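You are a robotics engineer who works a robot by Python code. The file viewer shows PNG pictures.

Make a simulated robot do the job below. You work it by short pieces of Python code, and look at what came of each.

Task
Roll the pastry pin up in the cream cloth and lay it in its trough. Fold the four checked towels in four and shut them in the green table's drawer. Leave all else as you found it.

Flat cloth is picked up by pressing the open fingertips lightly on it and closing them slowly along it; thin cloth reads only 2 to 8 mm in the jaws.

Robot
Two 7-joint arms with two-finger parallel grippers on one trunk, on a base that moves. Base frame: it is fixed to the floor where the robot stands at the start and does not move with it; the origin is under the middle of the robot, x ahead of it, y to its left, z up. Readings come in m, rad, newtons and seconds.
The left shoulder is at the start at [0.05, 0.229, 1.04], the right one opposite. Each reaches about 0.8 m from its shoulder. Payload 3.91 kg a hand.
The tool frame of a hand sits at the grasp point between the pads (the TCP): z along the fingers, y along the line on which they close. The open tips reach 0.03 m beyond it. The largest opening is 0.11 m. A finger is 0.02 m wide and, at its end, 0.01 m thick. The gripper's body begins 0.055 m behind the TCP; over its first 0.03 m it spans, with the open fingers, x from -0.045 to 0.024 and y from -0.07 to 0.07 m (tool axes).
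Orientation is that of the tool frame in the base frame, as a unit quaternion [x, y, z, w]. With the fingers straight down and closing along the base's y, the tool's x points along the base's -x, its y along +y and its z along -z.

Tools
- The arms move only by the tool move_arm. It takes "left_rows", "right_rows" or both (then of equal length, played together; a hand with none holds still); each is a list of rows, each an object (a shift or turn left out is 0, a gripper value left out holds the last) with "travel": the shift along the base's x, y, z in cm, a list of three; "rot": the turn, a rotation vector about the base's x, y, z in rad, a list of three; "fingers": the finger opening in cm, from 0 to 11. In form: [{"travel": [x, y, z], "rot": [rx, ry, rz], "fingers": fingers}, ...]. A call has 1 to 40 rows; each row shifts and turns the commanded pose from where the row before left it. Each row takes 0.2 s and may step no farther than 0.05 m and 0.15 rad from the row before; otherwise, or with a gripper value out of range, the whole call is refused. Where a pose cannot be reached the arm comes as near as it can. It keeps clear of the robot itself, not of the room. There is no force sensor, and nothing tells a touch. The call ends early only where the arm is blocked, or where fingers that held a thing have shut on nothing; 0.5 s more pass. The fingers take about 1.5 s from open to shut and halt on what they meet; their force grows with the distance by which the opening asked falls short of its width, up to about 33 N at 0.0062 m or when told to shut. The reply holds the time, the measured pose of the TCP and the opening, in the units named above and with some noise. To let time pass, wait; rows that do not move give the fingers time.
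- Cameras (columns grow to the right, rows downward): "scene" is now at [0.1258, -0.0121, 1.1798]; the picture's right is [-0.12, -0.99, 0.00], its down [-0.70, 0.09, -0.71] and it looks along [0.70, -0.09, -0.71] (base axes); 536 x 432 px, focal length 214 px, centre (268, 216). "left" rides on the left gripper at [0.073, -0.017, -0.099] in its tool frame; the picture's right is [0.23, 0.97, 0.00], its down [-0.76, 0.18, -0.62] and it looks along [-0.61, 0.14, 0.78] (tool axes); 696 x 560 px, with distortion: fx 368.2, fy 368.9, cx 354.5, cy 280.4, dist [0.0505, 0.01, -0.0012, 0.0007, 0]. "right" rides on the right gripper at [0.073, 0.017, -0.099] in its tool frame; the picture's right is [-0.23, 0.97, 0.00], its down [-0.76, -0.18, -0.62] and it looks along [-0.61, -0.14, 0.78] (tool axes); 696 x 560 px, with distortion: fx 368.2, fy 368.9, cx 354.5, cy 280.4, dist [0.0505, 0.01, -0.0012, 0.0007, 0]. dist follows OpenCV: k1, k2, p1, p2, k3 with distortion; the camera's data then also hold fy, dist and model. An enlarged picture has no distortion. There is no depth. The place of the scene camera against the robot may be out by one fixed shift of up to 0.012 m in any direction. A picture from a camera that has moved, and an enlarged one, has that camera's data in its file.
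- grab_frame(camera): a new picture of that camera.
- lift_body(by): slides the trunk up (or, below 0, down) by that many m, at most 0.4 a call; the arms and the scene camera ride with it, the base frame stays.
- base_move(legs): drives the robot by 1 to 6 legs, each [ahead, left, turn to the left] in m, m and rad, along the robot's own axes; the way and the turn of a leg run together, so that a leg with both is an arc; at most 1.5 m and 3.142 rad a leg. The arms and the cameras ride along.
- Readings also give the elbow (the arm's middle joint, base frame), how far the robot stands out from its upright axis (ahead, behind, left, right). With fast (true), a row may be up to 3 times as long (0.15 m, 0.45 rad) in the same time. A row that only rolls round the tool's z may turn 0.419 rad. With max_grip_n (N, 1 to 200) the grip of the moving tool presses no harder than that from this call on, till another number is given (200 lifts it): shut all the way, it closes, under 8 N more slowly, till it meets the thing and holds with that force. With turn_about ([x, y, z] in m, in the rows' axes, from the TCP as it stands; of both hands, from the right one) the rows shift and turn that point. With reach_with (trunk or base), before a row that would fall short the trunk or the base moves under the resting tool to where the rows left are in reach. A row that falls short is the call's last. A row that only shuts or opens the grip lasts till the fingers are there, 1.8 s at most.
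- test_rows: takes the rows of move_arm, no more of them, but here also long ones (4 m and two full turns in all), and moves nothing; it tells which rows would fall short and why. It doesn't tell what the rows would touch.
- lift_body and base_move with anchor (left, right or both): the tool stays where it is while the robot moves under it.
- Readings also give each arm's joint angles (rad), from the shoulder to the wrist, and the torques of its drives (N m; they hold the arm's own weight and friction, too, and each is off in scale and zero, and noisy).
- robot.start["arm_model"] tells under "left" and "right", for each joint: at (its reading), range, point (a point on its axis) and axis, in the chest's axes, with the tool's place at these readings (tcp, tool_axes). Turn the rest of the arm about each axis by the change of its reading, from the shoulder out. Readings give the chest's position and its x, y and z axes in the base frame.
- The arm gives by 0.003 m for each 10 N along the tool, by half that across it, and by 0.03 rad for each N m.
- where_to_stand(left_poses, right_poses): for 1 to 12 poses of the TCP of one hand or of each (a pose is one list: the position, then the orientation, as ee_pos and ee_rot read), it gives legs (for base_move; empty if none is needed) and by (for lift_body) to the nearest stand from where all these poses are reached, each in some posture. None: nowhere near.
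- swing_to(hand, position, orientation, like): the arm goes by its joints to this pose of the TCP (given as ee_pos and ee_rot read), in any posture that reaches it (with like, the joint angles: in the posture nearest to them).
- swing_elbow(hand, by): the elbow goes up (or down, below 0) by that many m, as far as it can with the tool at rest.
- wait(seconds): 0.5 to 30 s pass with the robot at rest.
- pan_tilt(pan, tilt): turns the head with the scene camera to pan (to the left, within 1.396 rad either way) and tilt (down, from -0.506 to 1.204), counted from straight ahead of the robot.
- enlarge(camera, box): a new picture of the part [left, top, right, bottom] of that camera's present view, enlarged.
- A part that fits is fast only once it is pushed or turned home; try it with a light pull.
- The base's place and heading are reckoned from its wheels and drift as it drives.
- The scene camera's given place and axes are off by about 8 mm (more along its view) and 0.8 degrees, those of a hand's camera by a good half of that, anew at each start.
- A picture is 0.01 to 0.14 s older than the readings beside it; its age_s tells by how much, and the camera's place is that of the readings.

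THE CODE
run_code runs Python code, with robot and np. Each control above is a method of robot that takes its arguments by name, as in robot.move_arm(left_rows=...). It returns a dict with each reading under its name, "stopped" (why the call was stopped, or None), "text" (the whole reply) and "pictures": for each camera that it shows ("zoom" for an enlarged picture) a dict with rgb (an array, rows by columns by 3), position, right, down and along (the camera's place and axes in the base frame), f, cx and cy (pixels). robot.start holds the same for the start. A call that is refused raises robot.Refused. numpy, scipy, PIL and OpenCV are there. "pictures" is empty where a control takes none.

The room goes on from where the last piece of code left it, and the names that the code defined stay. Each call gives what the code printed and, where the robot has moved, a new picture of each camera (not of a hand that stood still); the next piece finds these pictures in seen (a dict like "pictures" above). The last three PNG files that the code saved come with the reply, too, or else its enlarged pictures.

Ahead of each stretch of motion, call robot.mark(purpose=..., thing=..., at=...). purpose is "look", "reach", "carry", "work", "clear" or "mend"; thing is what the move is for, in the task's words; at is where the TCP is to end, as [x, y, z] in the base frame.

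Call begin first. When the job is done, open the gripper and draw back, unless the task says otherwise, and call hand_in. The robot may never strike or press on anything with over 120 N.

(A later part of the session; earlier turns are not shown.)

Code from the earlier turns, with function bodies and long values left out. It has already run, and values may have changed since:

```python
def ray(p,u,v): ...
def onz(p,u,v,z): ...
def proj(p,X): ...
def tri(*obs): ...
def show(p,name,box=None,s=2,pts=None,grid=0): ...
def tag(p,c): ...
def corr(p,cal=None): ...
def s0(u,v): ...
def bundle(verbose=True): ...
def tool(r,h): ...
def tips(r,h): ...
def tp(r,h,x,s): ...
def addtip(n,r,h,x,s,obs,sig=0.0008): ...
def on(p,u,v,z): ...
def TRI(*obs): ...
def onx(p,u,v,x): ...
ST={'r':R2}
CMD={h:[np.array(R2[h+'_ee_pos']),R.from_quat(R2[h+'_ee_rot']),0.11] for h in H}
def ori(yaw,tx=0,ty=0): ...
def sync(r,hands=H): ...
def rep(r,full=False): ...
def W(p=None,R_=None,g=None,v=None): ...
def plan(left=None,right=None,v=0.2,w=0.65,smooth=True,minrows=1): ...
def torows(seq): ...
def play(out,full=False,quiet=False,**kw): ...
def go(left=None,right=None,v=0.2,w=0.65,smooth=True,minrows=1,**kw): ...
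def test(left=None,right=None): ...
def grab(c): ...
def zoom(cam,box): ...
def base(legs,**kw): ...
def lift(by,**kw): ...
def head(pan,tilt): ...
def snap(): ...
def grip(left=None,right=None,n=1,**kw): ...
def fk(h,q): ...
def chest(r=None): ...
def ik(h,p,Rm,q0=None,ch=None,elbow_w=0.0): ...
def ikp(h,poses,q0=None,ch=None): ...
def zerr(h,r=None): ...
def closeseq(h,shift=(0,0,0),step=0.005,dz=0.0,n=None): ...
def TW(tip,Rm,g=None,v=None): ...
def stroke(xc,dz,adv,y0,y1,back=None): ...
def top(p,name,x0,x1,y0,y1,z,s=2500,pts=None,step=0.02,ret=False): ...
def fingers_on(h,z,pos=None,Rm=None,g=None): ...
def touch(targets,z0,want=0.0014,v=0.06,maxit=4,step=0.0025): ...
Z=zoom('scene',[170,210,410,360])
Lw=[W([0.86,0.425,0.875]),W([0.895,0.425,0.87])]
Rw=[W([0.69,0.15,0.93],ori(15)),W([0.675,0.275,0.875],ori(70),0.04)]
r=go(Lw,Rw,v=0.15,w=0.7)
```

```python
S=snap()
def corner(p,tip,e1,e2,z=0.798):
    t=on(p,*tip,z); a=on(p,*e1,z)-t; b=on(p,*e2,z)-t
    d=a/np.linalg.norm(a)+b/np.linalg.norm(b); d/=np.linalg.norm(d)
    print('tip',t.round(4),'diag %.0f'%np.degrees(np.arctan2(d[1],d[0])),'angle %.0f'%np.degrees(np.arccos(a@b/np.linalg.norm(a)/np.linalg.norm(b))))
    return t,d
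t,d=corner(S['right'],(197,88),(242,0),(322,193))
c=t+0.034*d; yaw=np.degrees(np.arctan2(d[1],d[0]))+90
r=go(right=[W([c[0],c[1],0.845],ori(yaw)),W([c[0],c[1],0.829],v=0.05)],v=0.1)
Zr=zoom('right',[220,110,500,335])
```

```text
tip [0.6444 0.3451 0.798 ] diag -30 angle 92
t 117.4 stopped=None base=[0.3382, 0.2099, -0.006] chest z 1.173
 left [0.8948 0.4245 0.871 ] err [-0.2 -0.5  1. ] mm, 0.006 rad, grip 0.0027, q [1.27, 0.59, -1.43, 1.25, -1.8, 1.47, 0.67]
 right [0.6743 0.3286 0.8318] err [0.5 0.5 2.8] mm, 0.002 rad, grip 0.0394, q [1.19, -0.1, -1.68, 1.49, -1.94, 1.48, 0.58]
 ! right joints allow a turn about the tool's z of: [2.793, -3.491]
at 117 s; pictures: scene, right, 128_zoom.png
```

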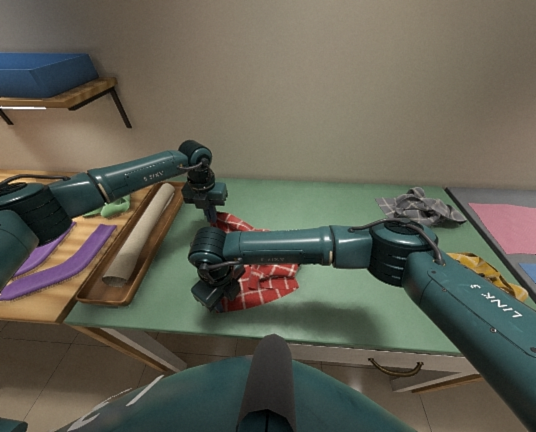

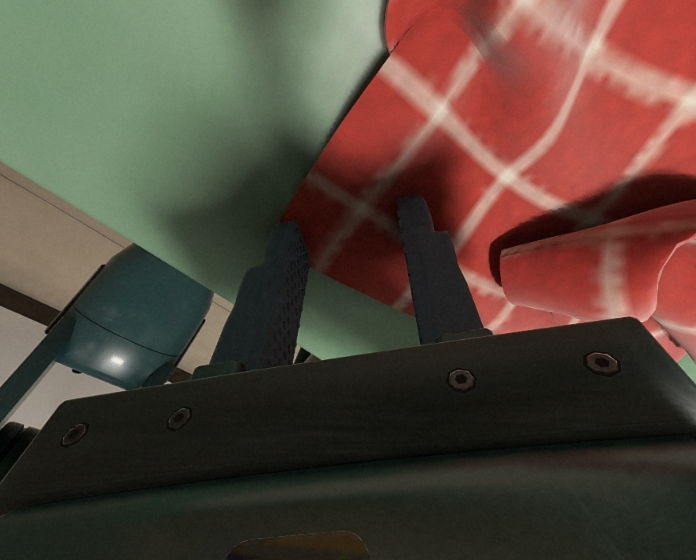

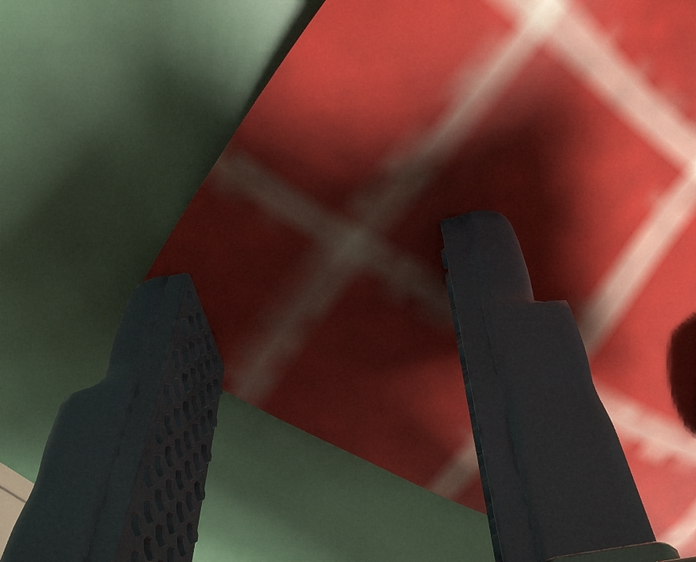

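```python
r=play({'right':closeseq('right',dz=0.0008)})
assert r['right_grip_width']>0.0008
robot.mark(purpose='work', thing='red checked towel: lift and spread it', at=[0.72,0.23,1.17])
Lw=[W([0.885,0.43,0.90]),W([0.82,0.45,0.98],ori(20,8)),W([0.73,0.44,1.07],ori(45,22))]
Rw=[W([0.68,0.32,0.88]),W([0.69,0.27,0.98],ori(95,8)),W([0.73,0.23,1.07],ori(135,22))]
t=test(Lw,Rw)
assert 'every row is in reach' in t['text']
r=go(Lw,Rw,v=0.15,w=0.6)
r=lift(0.10)
```

```text
t 121.0 stopped=None base=[0.3382, 0.2099, -0.006] chest z 1.173
 left [0.8946 0.4245 0.871 ] err [-0.4 -0.5  1. ] mm, 0.006 rad, grip 0.0027, q [1.27, 0.59, -1.43, 1.25, -1.8, 1.47, 0.67]
 right [0.6735 0.3292 0.8321] err [-0.3  1.1  2.3] mm, 0.005 rad, grip 0.0000, q [1.19, -0.1, -1.68, 1.49, -1.95, 1.48, 0.58]
 ! right joints allow a turn about the tool's z of: [2.793, -3.491]
Traceback (most recent call last):
  File "code50", line 3, in <module>
    assert r['right_grip_width']>0.0008
           ^^^^^^^^^^^^^^^^^^^^^^^^^^^^
AssertionError
at 121 s; pictures: scene, right
```

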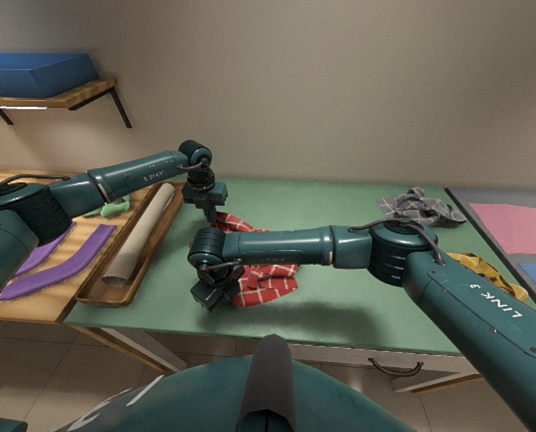

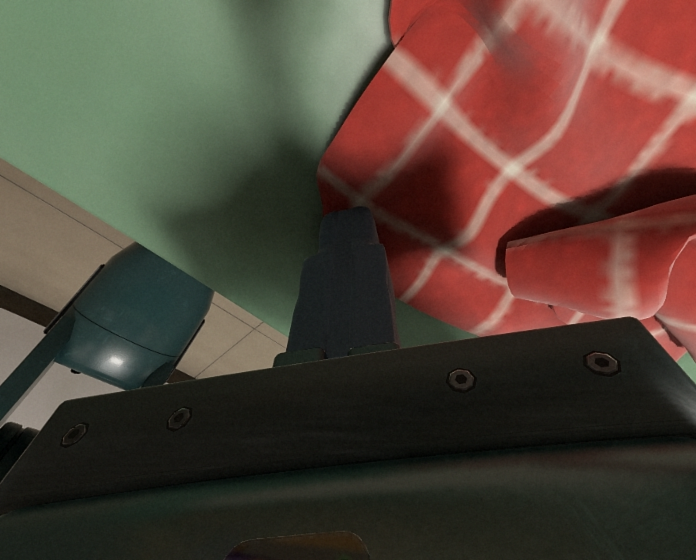

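```python
Zr2=zoom('right',[260,120,460,281])
print(ST['r']['right_joint torques'], (tool(ST['r'],'right')[1].apply([0,0,1])).round(4))
robot.mark(purpose='mend', thing='red checked towel, second corner', at=[0.68,0.325,0.83])
r=go(right=[W(CMD['right'][0]+[0,0,0.014],g=0.014,v=0.06),W(CMD['right'][0]+[0.004,-0.002,0.016],g=0.05)],v=0.1)
Zr=zoom('right',[220,110,500,335])
```

```text
[8.95, -1.46, 3.7, 0.99, -0.19, 0.02, 0.03] [ 0.0017  0.001  -1.    ]
t 122.4 stopped=None base=[0.3382, 0.2099, -0.006] chest z 1.173
 left [0.8949 0.4247 0.8709] err [-0.1 -0.3  0.9] mm, 0.006 rad, grip 0.0027, q [1.27, 0.59, -1.43, 1.25, -1.8, 1.47, 0.67]
 right [0.678  0.326  0.8454] err [ 0.2 -0.1 -0.4] mm, 0.003 rad, grip 0.0497, q [1.21, -0.09, -1.66, 1.51, -1.92, 1.5, 0.57]
 ! right joints allow a turn about the tool's z of: [2.967, -3.491]
at 122 s; pictures: scene, right, 132_zoom.png, 134_zoom.png
```

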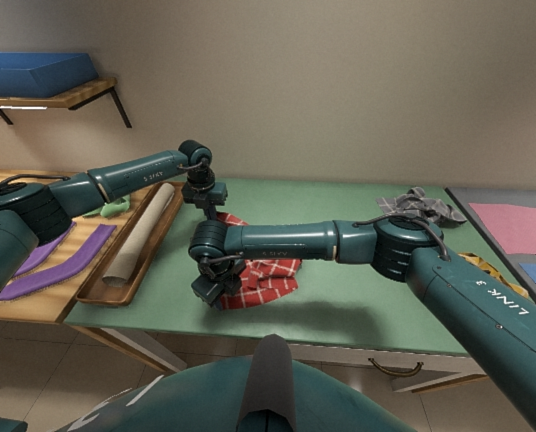

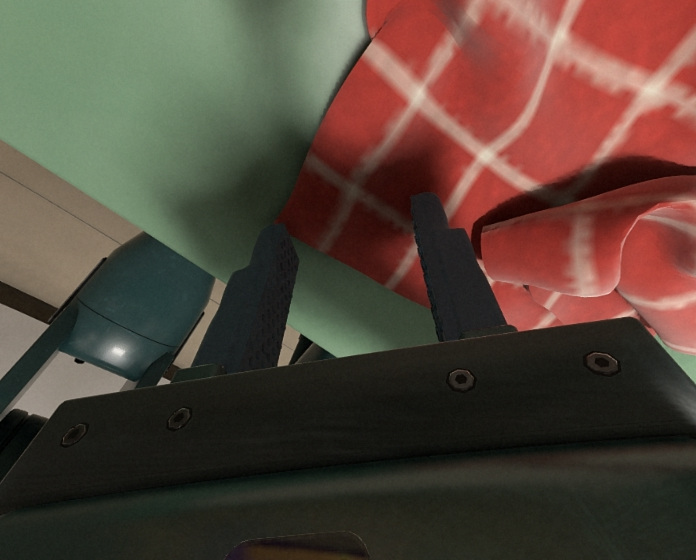

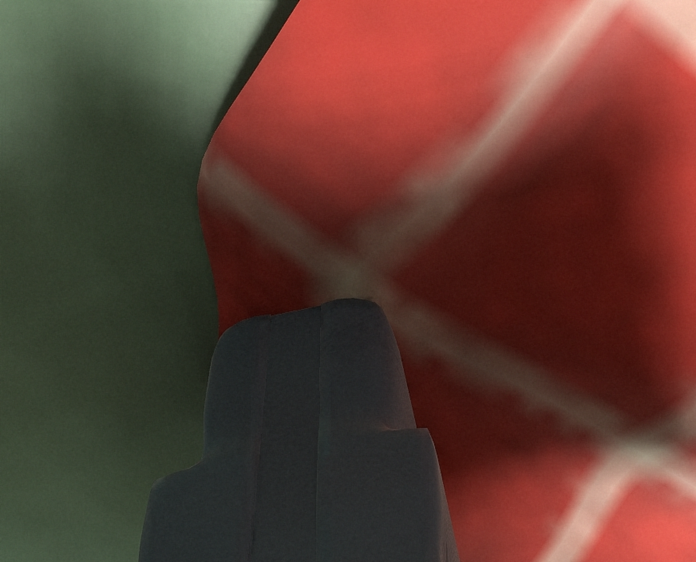

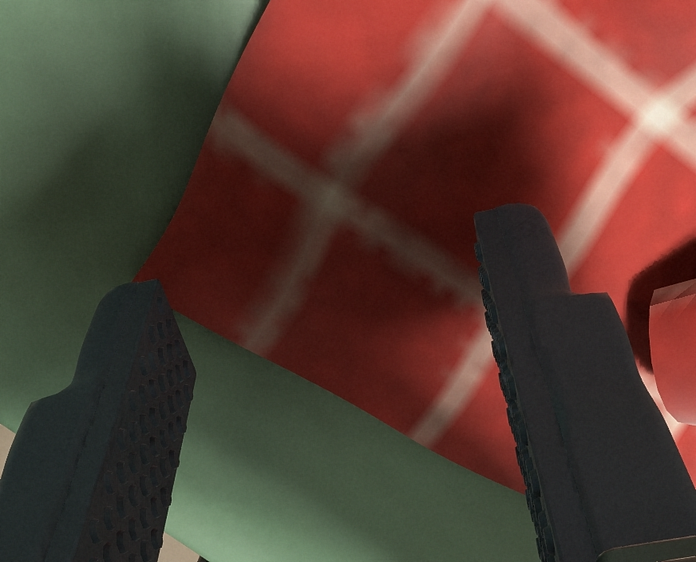

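```python
print([on(Zr,u,v,0.8).round(4) for u,v in [(335,200),(222,115),(250,350),(420,440),(655,118)]])
t,d=corner(Zr,(128,288),(268,0),(420,440),z=0.8)
c=t+0.036*d; yaw=np.degrees(np.arctan2(d[1],d[0]))+90
r=go(right=[W([c[0],c[1],0.84],ori(yaw),0.058),W([c[0],c[1],0.8285],v=0.05)],v=0.1)
Za=zoom('right',[220,110,500,335])
p,Rm,g=CMD['right']
r=play({'right':[(p,Rm,x) for x in (g,0.054,0.05,0.046,0.042,0.038,0.034)]})
Zb=zoom('right',[220,110,500,335])
```

```text
[array([0.6868, 0.3322, 0.8   ]), array([0.6834, 0.3549, 0.8   ]), array([0.6546, 0.3209, 0.8   ]), array([0.6641, 0.2824, 0.8   ]), array([0.7334, 0.308 , 0.8   ])]
tip [0.6482 0.345  0.8   ] diag -29 angle 94
t 123.2 stopped=None base=[0.3382, 0.2099, -0.006] chest z 1.173
 left [0.8946 0.4243 0.8714] err [-0.4 -0.7  1.4] mm, 0.006 rad, grip 0.0027, q [1.27, 0.59, -1.43, 1.25, -1.8, 1.47, 0.67]
 right [0.6801 0.3273 0.8313] err [ 0.4 -0.3  2.8] mm, 0.005 rad, grip 0.0575, q [1.19, -0.1, -1.68, 1.48, -1.94, 1.47, 0.54]
 ! right joints allow a turn about the tool's z of: [2.967, -3.491]
t 125.3 stopped=None base=[0.3382, 0.2099, -0.006] chest z 1.173
 left [0.8946 0.4246 0.871 ] err [-0.4 -0.4  1. ] mm, 0.006 rad, grip 0.0027, q [1.27, 0.59, -1.43, 1.25, -1.8, 1.47, 0.67]
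 right [0.6793 0.3286 0.8314] err [-0.4  1.   2.9] mm, 0.009 rad, grip 0.0329, q [1.19, -0.1, -1.68, 1.48, -1.94, 1.47, 0.54]
 ! right joints allow a turn about the tool's z of: [2.967, -3.491]
at 125 s; pictures: scene, right, 137_zoom.png, 139_zoom.png
```

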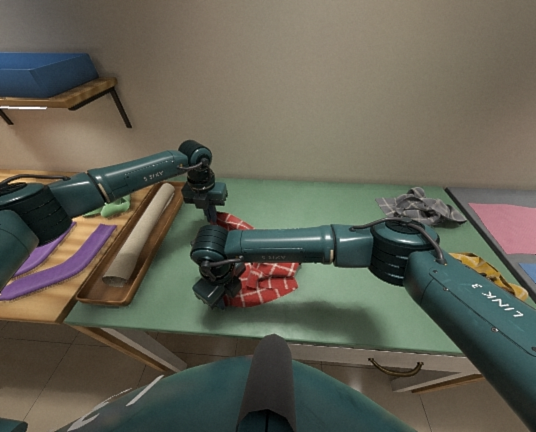

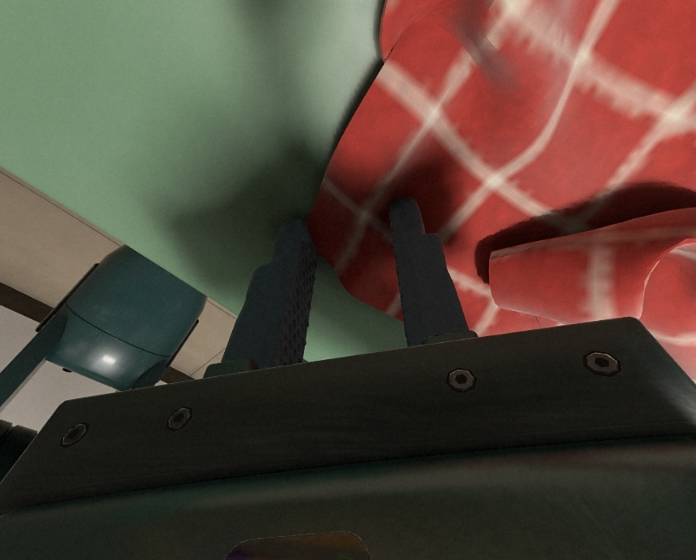

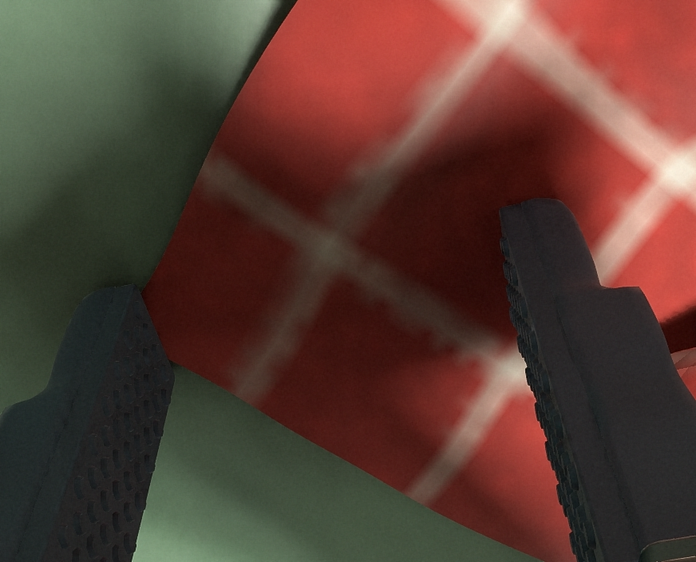

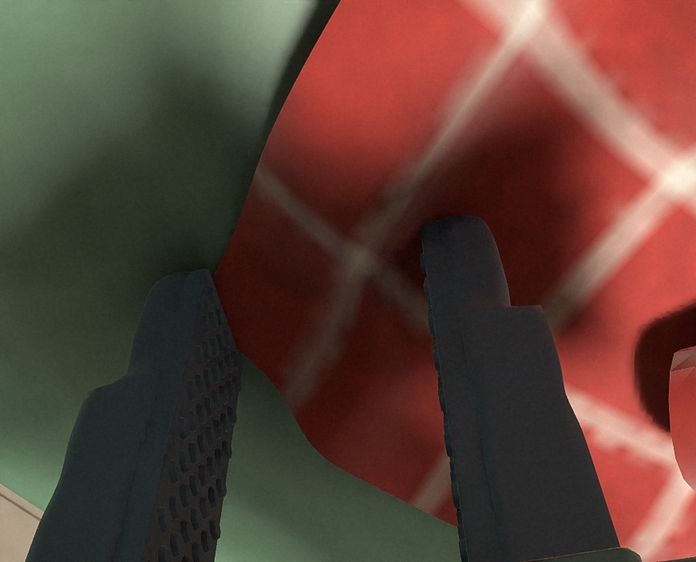

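```python
r=play({'right':closeseq('right')})
assert r['right_grip_width']>0.0008
robot.mark(purpose='work', thing='red checked towel: lift and spread it', at=[0.72,0.23,1.17])
Lw=[W([0.885,0.43,0.90]),W([0.82,0.45,0.98],ori(20,8)),W([0.73,0.44,1.07],ori(45,22))]
Rw=[W([0.685,0.32,0.88]),W([0.69,0.27,0.98],ori(95,8)),W([0.73,0.23,1.07],ori(135,22))]
t=test(Lw,Rw)
assert 'every row is in reach' in t['text']
r=go(Lw,Rw,v=0.15,w=0.6)
r=lift(0.10)
```

```text
t 132.7 stopped=None base=[0.3382, 0.2099, -0.006] chest z 1.173
 left [0.8947 0.4246 0.871 ] err [-0.3 -0.4  1. ] mm, 0.006 rad, grip 0.0027, q [1.27, 0.59, -1.43, 1.25, -1.8, 1.47, 0.67]
 right [0.6797 0.3285 0.8314] err [0.  0.9 2.9] mm, 0.003 rad, grip 0.0041, q [1.2, -0.1, -1.68, 1.47, -1.94, 1.47, 0.54]
 ! right joints allow a turn about the tool's z of: [2.967, -3.491]
every row is in reach
t 136.2 stopped=None base=[0.3382, 0.2099, -0.006] chest z 1.173
 left [0.7298 0.4406 1.0702] err [-0.2  0.6  0.2] mm, 0.007 rad, grip 0.0027, q [1.49, 1.11, -1.18, 2.32, -1.74, 1.68, 1.95]
 right [0.73   0.2297 1.0701] err [ 0.  -0.3  0.1] mm, 0.004 rad, grip 0.0030, q [1.72, 0.22, -1.47, 1.95, -1.76, 1.7, -0.65]
 ! left joints allow a turn about the tool's z of: [4.887, -1.047] | right joints allow a turn about the tool's z of: [3.665, -2.269]
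t 138.1 stopped=None base=[0.3382, 0.2099, -0.006] chest z 1.272
 left [0.7299 0.4401 1.1692] err [0. 0. 0.] mm, 0.000 rad, grip 0.0027, q [1.52, 1.12, -1.22, 2.33, -1.74, 1.66, 1.96]
 right [0.7304 0.2298 1.1696] err [0. 0. 0.] mm, 0.000 rad, grip 0.0030, q [1.73, 0.22, -1.47, 1.95, -1.76, 1.69, -0.65]
at 139 s; pictures: scene, right, left
```

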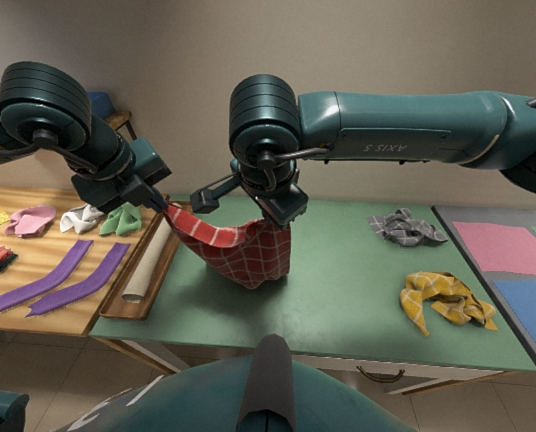

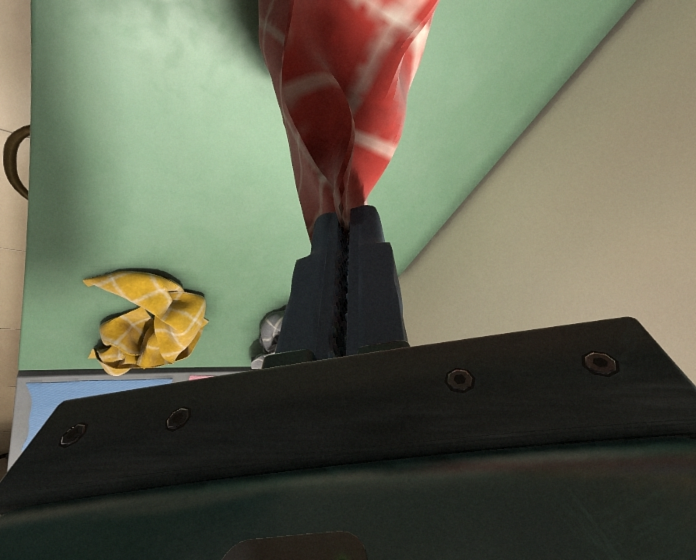

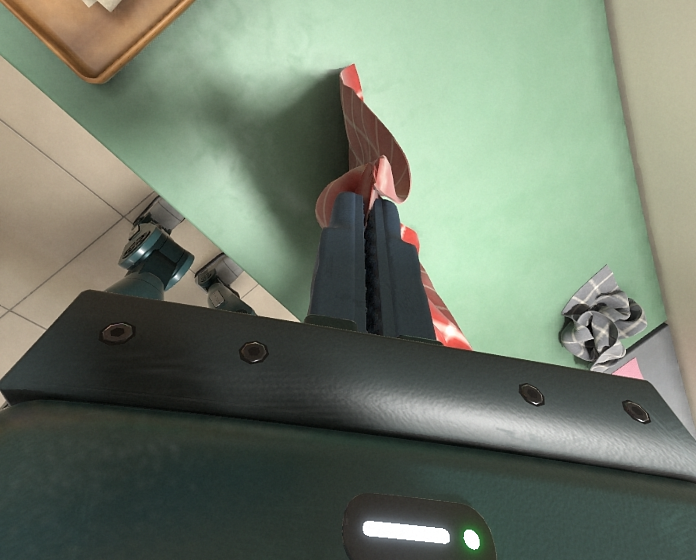

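```python
Z=zoom('scene',[150,170,320,307])
Zl=zoom('left',[270,40,500,360])
def tipof(h,r=None):
    p,Rm=tool(r or ST['r'],h); return p+Rm.apply([0,0,0.03])
print(tipof('left'),tipof('right'))
print([onx(Z,u,v,0.742).round(3) for u,v in [(45,125),(130,215),(215,245),(280,240),(350,170)]])
print(TRI((Z,322,375),(tag(dict(seen['left']),'left'),355,65)))
```

```text
[0.74120047 0.44004476 1.14140978] [0.741642   0.22985649 1.14178608]
[array([0.742, 0.44 , 1.129]), array([0.742, 0.408, 1.044]), array([0.742, 0.351, 1.016]), array([0.742, 0.302, 1.028]), array([0.742, 0.249, 1.108])]
(array([1.053 , 0.3571, 0.1789]), [0.0112, 0.0112])
at 139 s; pictures: 146_zoom.png, 147_zoom.png
```

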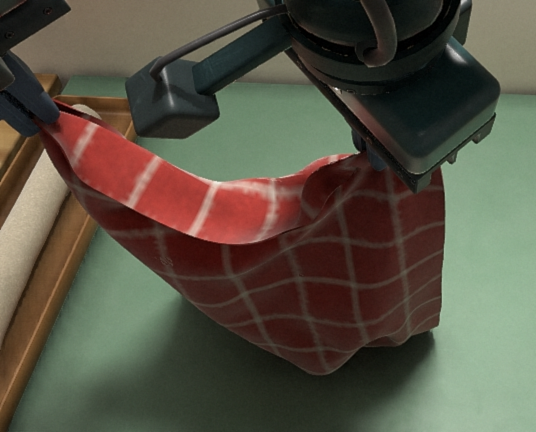

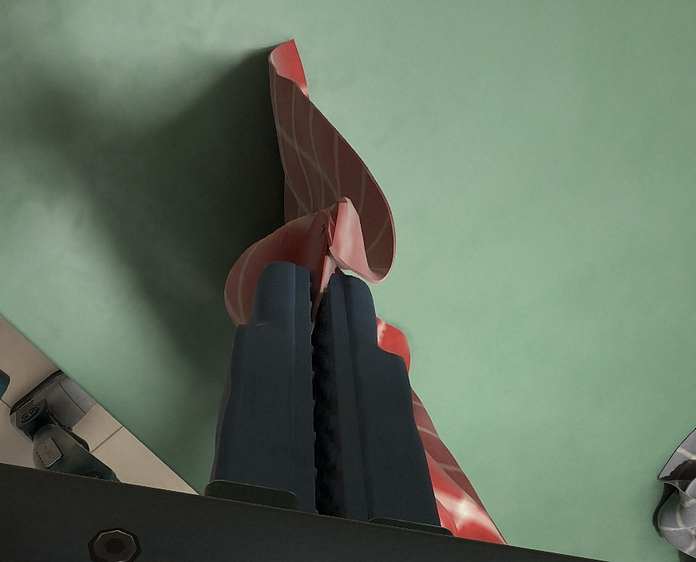

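```python
r=go(W([0.74,0.445,1.26],ori(45,35)),W([0.74,0.19,1.26],ori(135,35)),v=0.12)
Z=zoom('scene',[120,120,340,297])
Zl=zoom('left',[220,20,520,360])
print(tipof('left'),tipof('right'))
```

```text
t 140.6 stopped=None base=[0.3382, 0.2099, -0.006] chest z 1.273
 left [0.7399 0.4447 1.2611] err [-0.1 -0.3  1.1] mm, 0.005 rad, grip 0.0027, q [1.68, 1.11, -1.09, 2.32, -1.71, 1.74, 1.94]
 right [0.74   0.1901 1.2607] err [0.  0.1 0.7] mm, 0.003 rad, grip 0.0030, q [1.95, 0.35, -1.42, 2.05, -1.74, 1.73, -0.69]
 ! left joints allow a turn about the tool's z of: [4.887, -1.047] | right joints allow a turn about the tool's z of: [3.665, -2.269]
[0.75700496 0.44473494 1.23645413] [0.75722768 0.19012686 1.23613974]
at 142 s; pictures: scene, right, left, 149_zoom.png, 150_zoom.png
```

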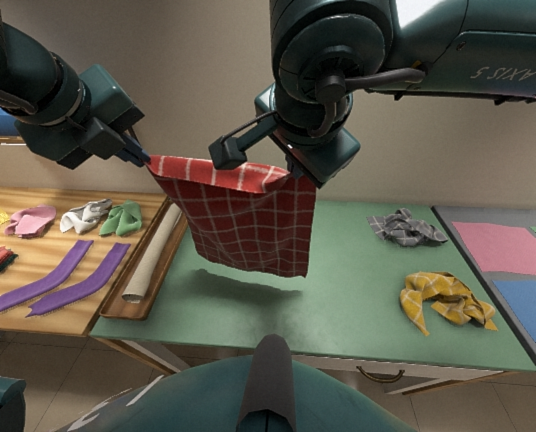

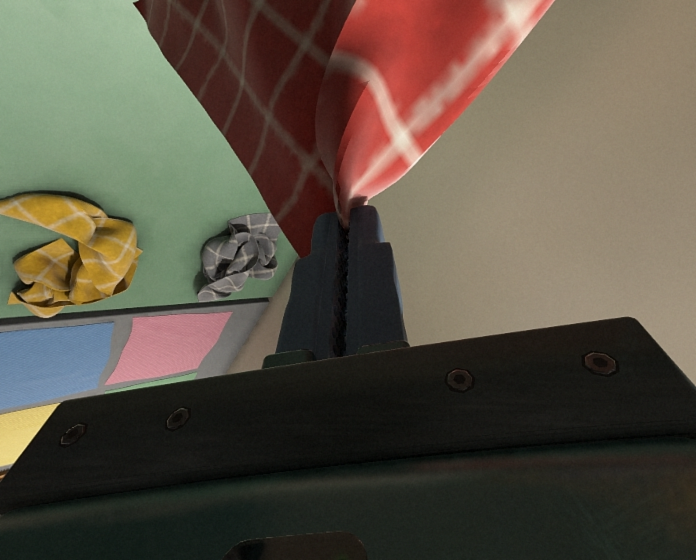

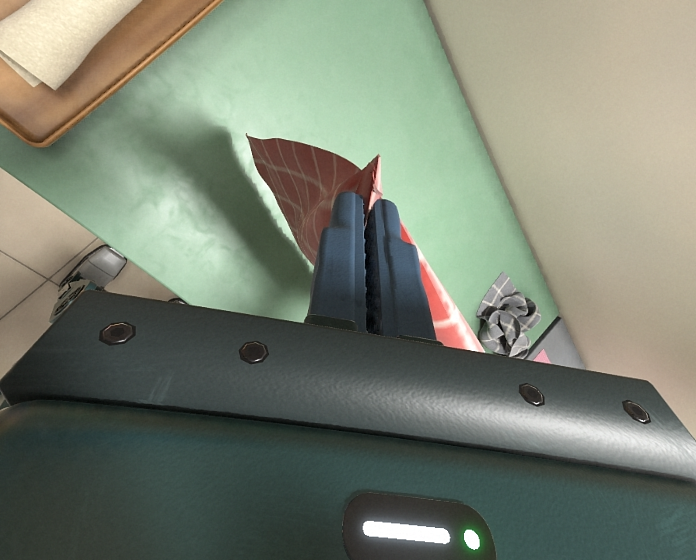

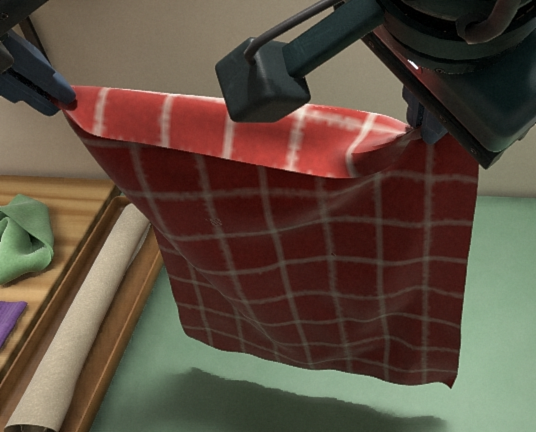

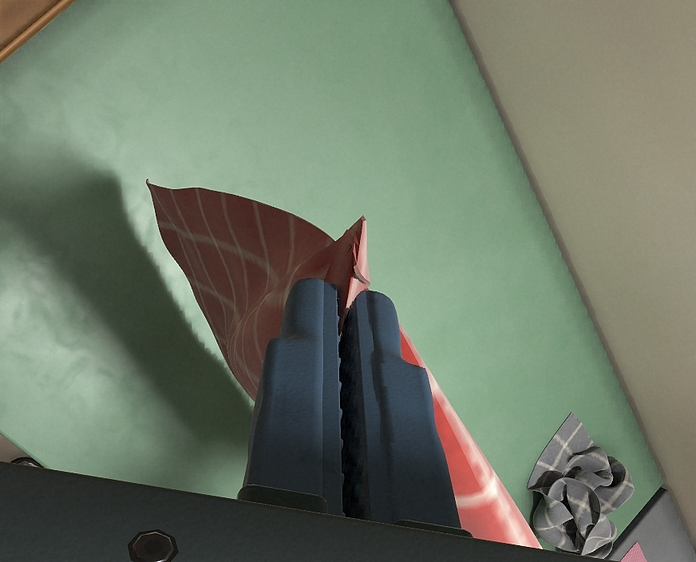

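```python
S=snap()
print(TRI((Z,185,335),(Zl,147,179)),TRI((Z,452,388),(S['right'],134,3)))
print(ST['r']['left_joint torques'],ST['r']['right_joint torques'])
```

```text
(array([0.8202, 0.4627, 0.8566]), [0.0105, 0.0105]) (array([0.7738, 0.1273, 0.8514]), [0.002, 0.002])
[8.27, -1.69, 4.67, -3.22, -0.74, -0.16, -0.01] [10.71, 0.86, 5.78, -1.94, -0.69, 0.21, 0.1]
at 142 s; pictures: none, as the robot has not moved
```

```python
robot.mark(purpose='work', thing='red checked towel: lay it down and fold it in half', at=[0.86,0.23,1.0])
r=base([[-0.185,0.10,0.006]])
SEP=0.255; yc=0.355
def both(x,z,pitch,yc_=None,sep=None,yaws=(45,135),v=None):
    y=yc if yc_ is None else yc_; s=SEP if sep is None else sep
    return TW([x,y+s/2,z],ori(yaws[0],pitch),v=v),TW([x,y-s/2,z],ori(yaws[1],pitch),v=v)
def go2(lst,**kw):
    return go([a for a,b in lst],[b for a,b in lst],**kw)
def test2(lst):
    t=test([a for a,b in lst],[b for a,b in lst]); assert 'every row is in reach' in t['text']
lst=[both(0.56,1.19,30),both(0.58,1.15,30)]
test2(lst+[both(0.7,1.10,30),both(0.88,1.0,35),both(0.8,0.92,15),both(0.68,0.80,0)])
r=go2(lst,v=0.12)
r=head(0.1,0.95)
```

```text
t 145.0 stopped=None base=[0.154, 0.3121, 0.0] chest z 1.273
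 left [0.5521 0.551  1.2607] err [0. 0. 0.] mm, 0.000 rad, grip 0.0027, q [1.68, 1.11, -1.09, 2.32, -1.71, 1.74, 1.94]
 right [0.5546 0.2966 1.2606] err [0. 0. 0.] mm, 0.000 rad, grip 0.0030, q [1.95, 0.35, -1.42, 2.05, -1.74, 1.73, -0.69]
every row is in reach
t 147.7 stopped=None base=[0.1535, 0.3123, 0.0] chest z 1.273
 left [0.5655 0.4827 1.1755] err [ 0.5  0.2 -0.5] mm, 0.005 rad, grip 0.0027, q [1.53, 0.88, -1.26, 2.31, -1.92, 1.7, 2.13]
 right [0.5653 0.2269 1.1758] err [ 0.3 -0.6 -0.2] mm, 0.005 rad, grip 0.0030, q [1.77, 0.6, -1.52, 2.21, -1.86, 1.62, -0.75]
 ! left joints allow a turn about the tool's z of: [5.236, -0.873] | right joints allow a turn about the tool's z of: [3.84, -2.269]
at 149 s; pictures: scene, right, left
```

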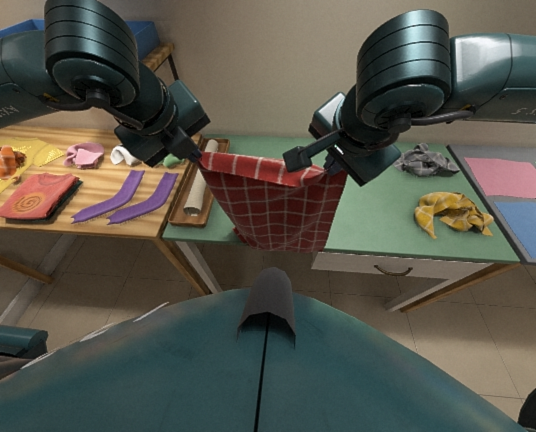

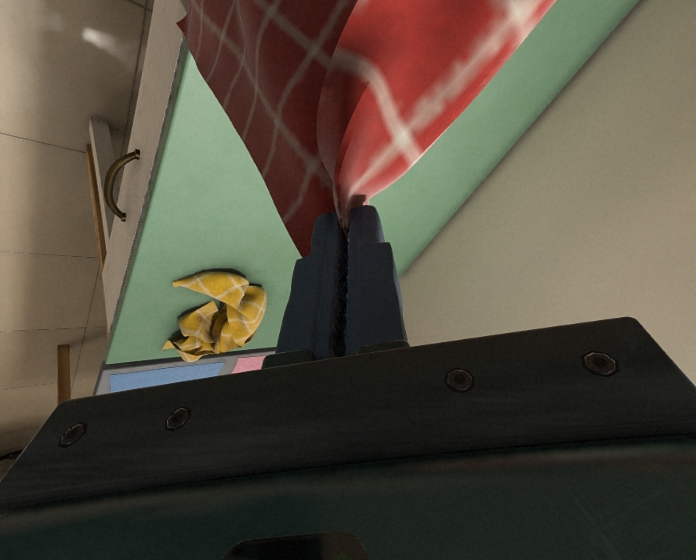

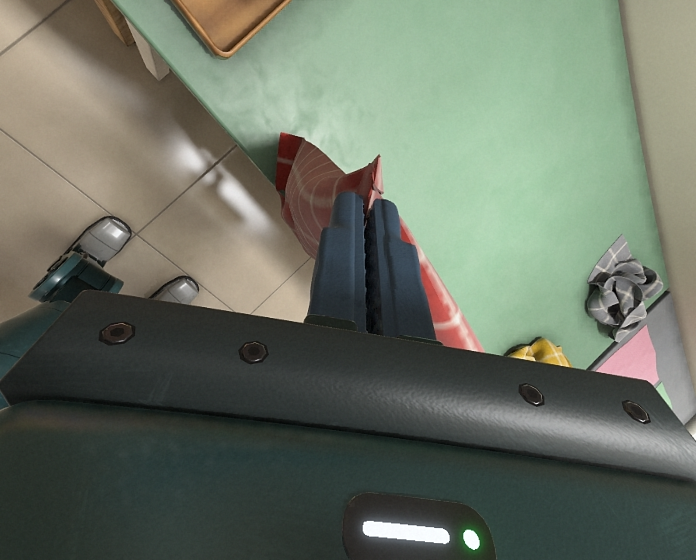

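```python
r=go2([both(0.68,1.11,30),both(0.78,1.05,33),both(0.875,0.995,35)],v=0.12)
Z=zoom('scene',[190,140,370,285])
```

```text
t 152.9 stopped=None base=[0.1535, 0.3123, 0.0] chest z 1.272
 left [0.8578 0.4823 1.0188] err [ 0.  -0.2 -0.8] mm, 0.008 rad, grip 0.0027, q [1.33, 0.36, -1.43, 0.96, -2.18, 1.0, 1.52]
 right [0.8579 0.227  1.0194] err [ 0.1 -0.5 -0.2] mm, 0.005 rad, grip 0.0030, q [1.43, 0.17, -1.65, 0.85, -2.07, 0.96, -1.48]
 ! left joints allow a turn about the tool's z of: [4.538, -1.745] | right joints allow a turn about the tool's z of: [4.712, -1.571]
at 153 s; pictures: scene, right, left, 158_zoom.png
```

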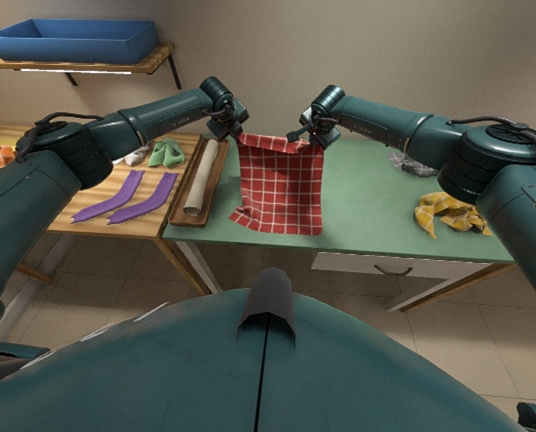

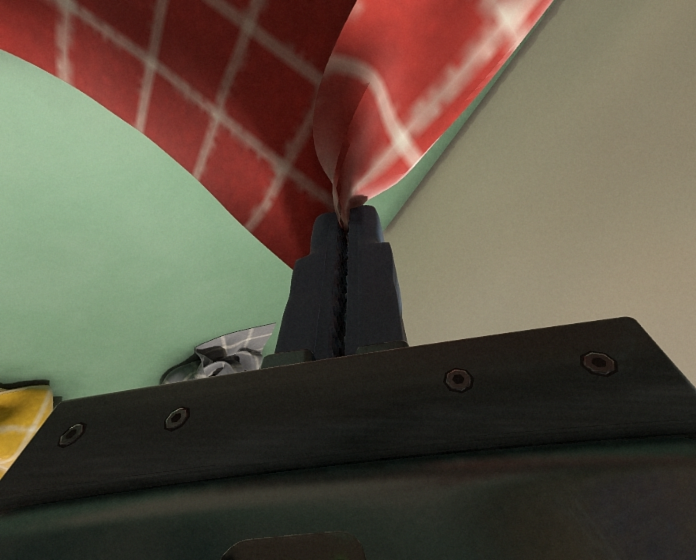

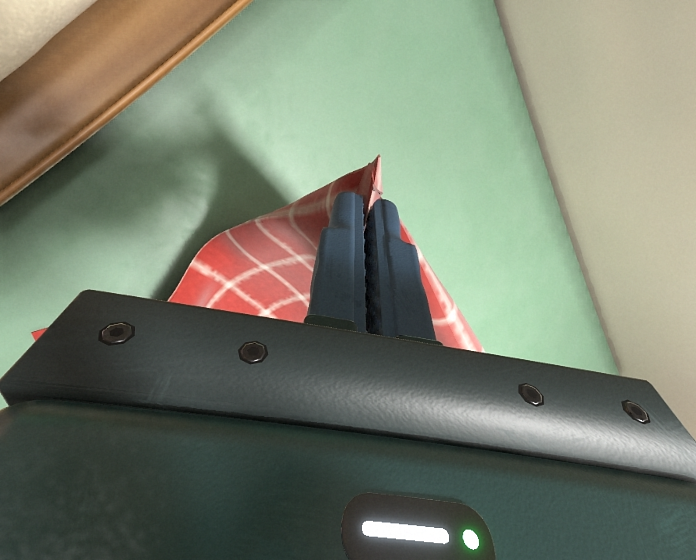

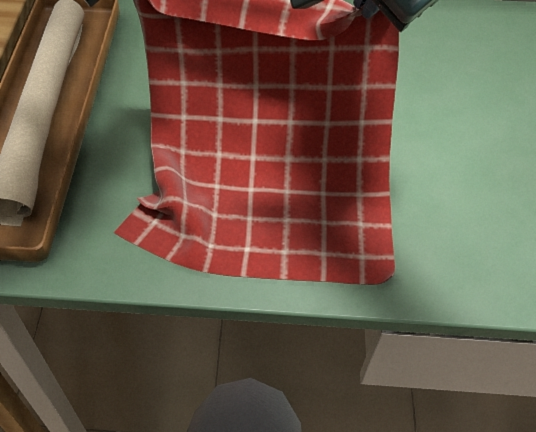

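```python
Za=zoom('scene',[220,180,280,240])
Zb=zoom('scene',[290,205,335,245])
print([on(Z,u,v,0.797).round(3) for u,v in [(114,234),(210,274),(300,282),(394,283)]])
```

```text
[array([0.679, 0.495, 0.797]), array([0.636, 0.376, 0.797]), array([0.636, 0.275, 0.797]), array([0.646, 0.171, 0.797])]
at 153 s; pictures: 160_zoom.png, 161_zoom.png
```

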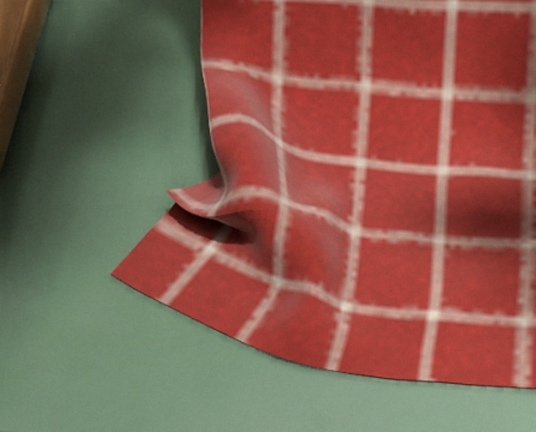

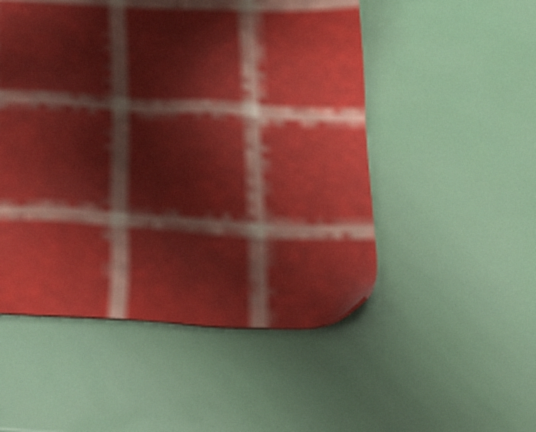

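```python
DZL=0.012
def both(x,z,pitch,yc_=None,sep=None,yaws=(45,135),v=None,dzl=None):
    y=yc if yc_ is None else yc_; s=SEP if sep is None else sep; d=DZL if dzl is None else dzl
    return TW([x,y+s/2,z+d],ori(yaws[0],pitch),v=v),TW([x,y-s/2,z],ori(yaws[1],pitch),v=v)
yc=0.37
lst=[both(0.79,1.12,33),both(0.70,1.215,30),both(0.56,1.215,27),both(0.515,1.18,22,v=0.1),both(0.515,1.11,20,v=0.1)]
test2(lst)
robot.mark(purpose='mend', thing='red checked towel: lay it down again', at=[0.86,0.24,1.02])
r=go2(lst,v=0.16)
Z=zoom('scene',[170,130,390,307])
```

```text
every row is in reach
t 157.8 stopped=None base=[0.1535, 0.3123, 0.0] chest z 1.272
 left [0.5044 0.4969 1.1498] err [-0.3 -0.6 -0.4] mm, 0.004 rad, grip 0.0027, q [1.57, 0.98, -1.32, 2.44, -1.73, 1.68, 2.2]
 right [0.5043 0.2425 1.1377] err [-0.4  0.  -0.5] mm, 0.004 rad, grip 0.0030, q [1.73, 0.53, -1.55, 2.3, -1.74, 1.62, -0.6]
 ! left joints allow a turn about the tool's z of: [5.236, -0.698] | right joints allow a turn about the tool's z of: [3.665, -2.443]
at 158 s; pictures: scene, right, left, 164_zoom.png
```

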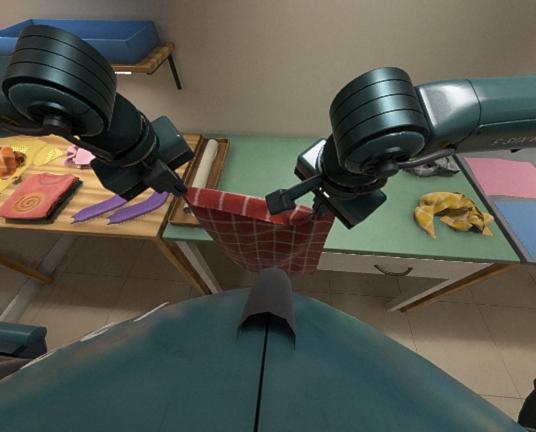

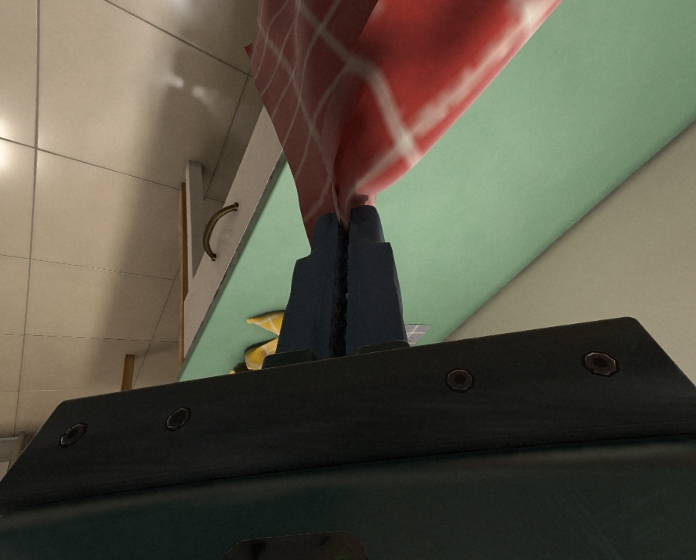

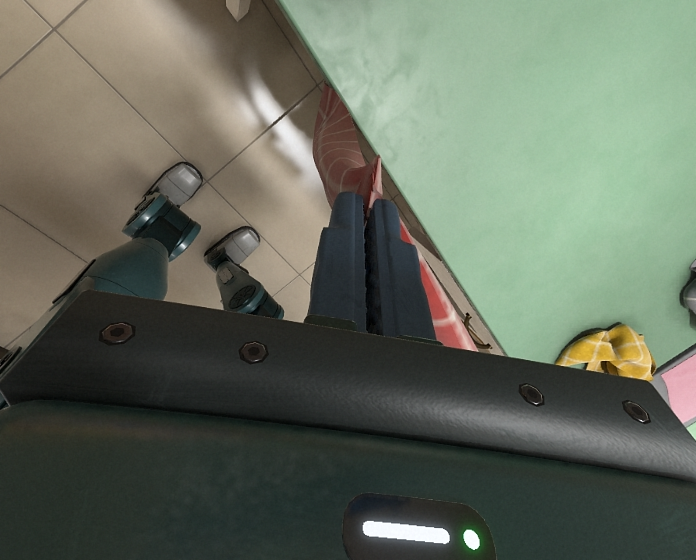

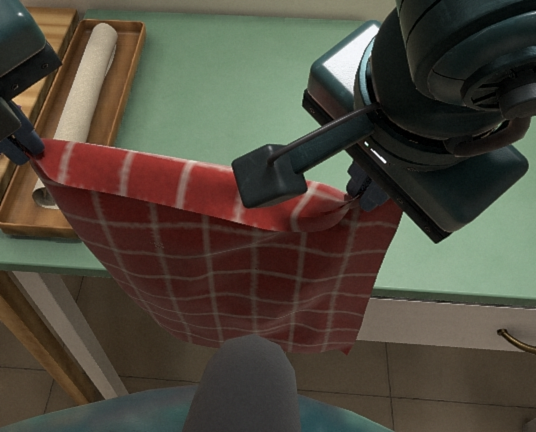

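```python
robot.mark(purpose='work', thing='red checked towel: lay it down and fold it in half', at=[0.87,0.24,1.0])
r=go2([both(0.63,1.04,26),both(0.76,0.99,32),both(0.895,0.975,35)],v=0.13)
Z=zoom('scene',[190,140,370,285])
```

```text
t 162.9 stopped=None base=[0.1536, 0.3123, 0.0] chest z 1.272
 left [0.878  0.4967 1.0112] err [ 0.2 -0.8 -0.4] mm, 0.002 rad, grip 0.0027, q [1.35, 0.31, -1.47, 0.79, -2.08, 0.92, 1.4]
 right [0.8771 0.2422 0.9988] err [-0.7 -0.3 -0.8] mm, 0.008 rad, grip 0.0030, q [1.39, 0.0, -1.66, 0.54, -1.99, 0.88, -1.61]
 ! left joints allow a turn about the tool's z of: [4.363, -1.745] | right joints allow a turn about the tool's z of: [4.712, -1.396]
at 163 s; pictures: scene, right, left, 167_zoom.png
```

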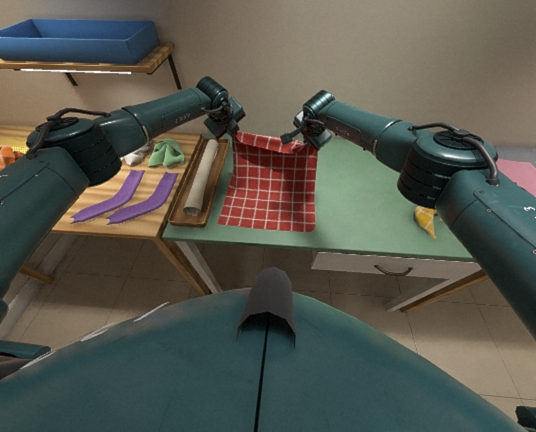

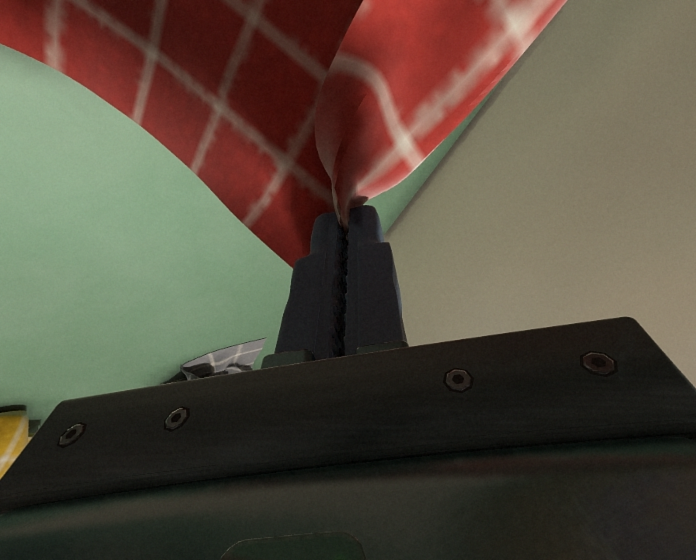

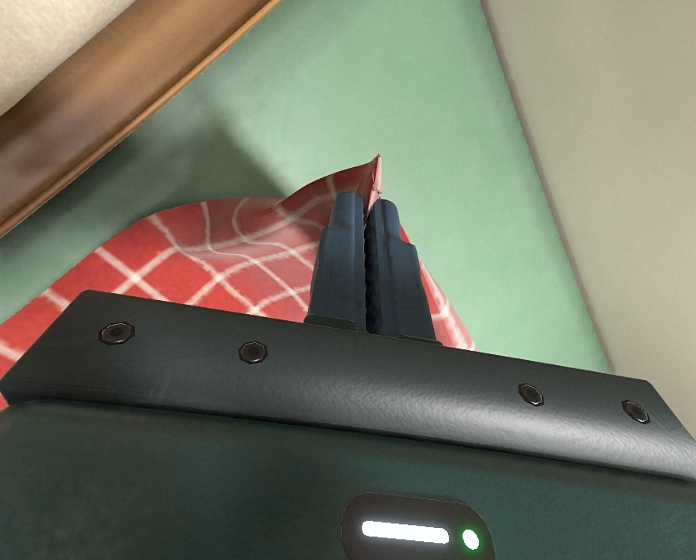

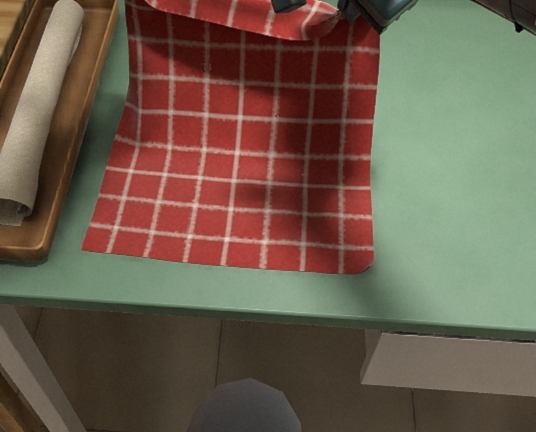

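```python
cl=on(Z,82,249,0.797); cr=on(Z,373,274,0.797); print(cl,cr,np.linalg.norm(cl-cr),[on(Z,u,v,0.797).round(3) for u,v in [(108,168),(372,189)]])
ey=(cl-cr)/np.linalg.norm(cl-cr); ex=np.array([ey[1],-ey[0],0])
tl=cl+0.037*(ex-ey); tr=cr+0.044*(ex+ey); print(tl,tr,np.linalg.norm(tl-tr))
def at(dx,z,pitch,v=None,dzl=0):
    return TW([*(tl+dx*ex)[:2],z+dzl],ori(45,pitch),v=v),TW([*(tr+dx*ex)[:2],z],ori(135,pitch),v=v)
lst=[at(0.16,0.965,30,dzl=0.008),at(0.09,0.935,20,dzl=0.005),at(0.03,0.885,8),at(-0.003,0.845,0,v=0.08)]
test2(lst)
r=go2(lst,v=0.12)
Z=zoom('scene',[190,140,370,285])
```

```text
[0.65354864 0.52677856 0.797     ] [0.65539337 0.1938142  0.797     ] 0.33296947002961647 [array([0.778, 0.524, 0.797]), array([0.779, 0.192, 0.797])]
[0.69075306 0.48998412 0.797     ] [0.69914892 0.2380573  0.797     ] 0.2520666852779356
every row is in reach
t 166.3 stopped=None base=[0.1536, 0.3123, 0.0] chest z 1.272
 left [0.6871 0.4893 0.874 ] err [-0.7 -0.7 -1. ] mm, 0.006 rad, grip 0.0027, q [1.14, 0.47, -1.53, 1.17, -1.87, 1.29, 1.52]
 right [0.6952 0.2374 0.8744] err [-0.9 -0.6 -0.6] mm, 0.004 rad, grip 0.0030, q [1.23, 0.21, -1.69, 1.0, -1.76, 1.23, -1.51]
 ! left joints allow a turn about the tool's z of: [4.538, -1.571] | right joints allow a turn about the tool's z of: [4.538, -1.396]
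at 166 s; pictures: scene, right, left, 171_zoom.png
```

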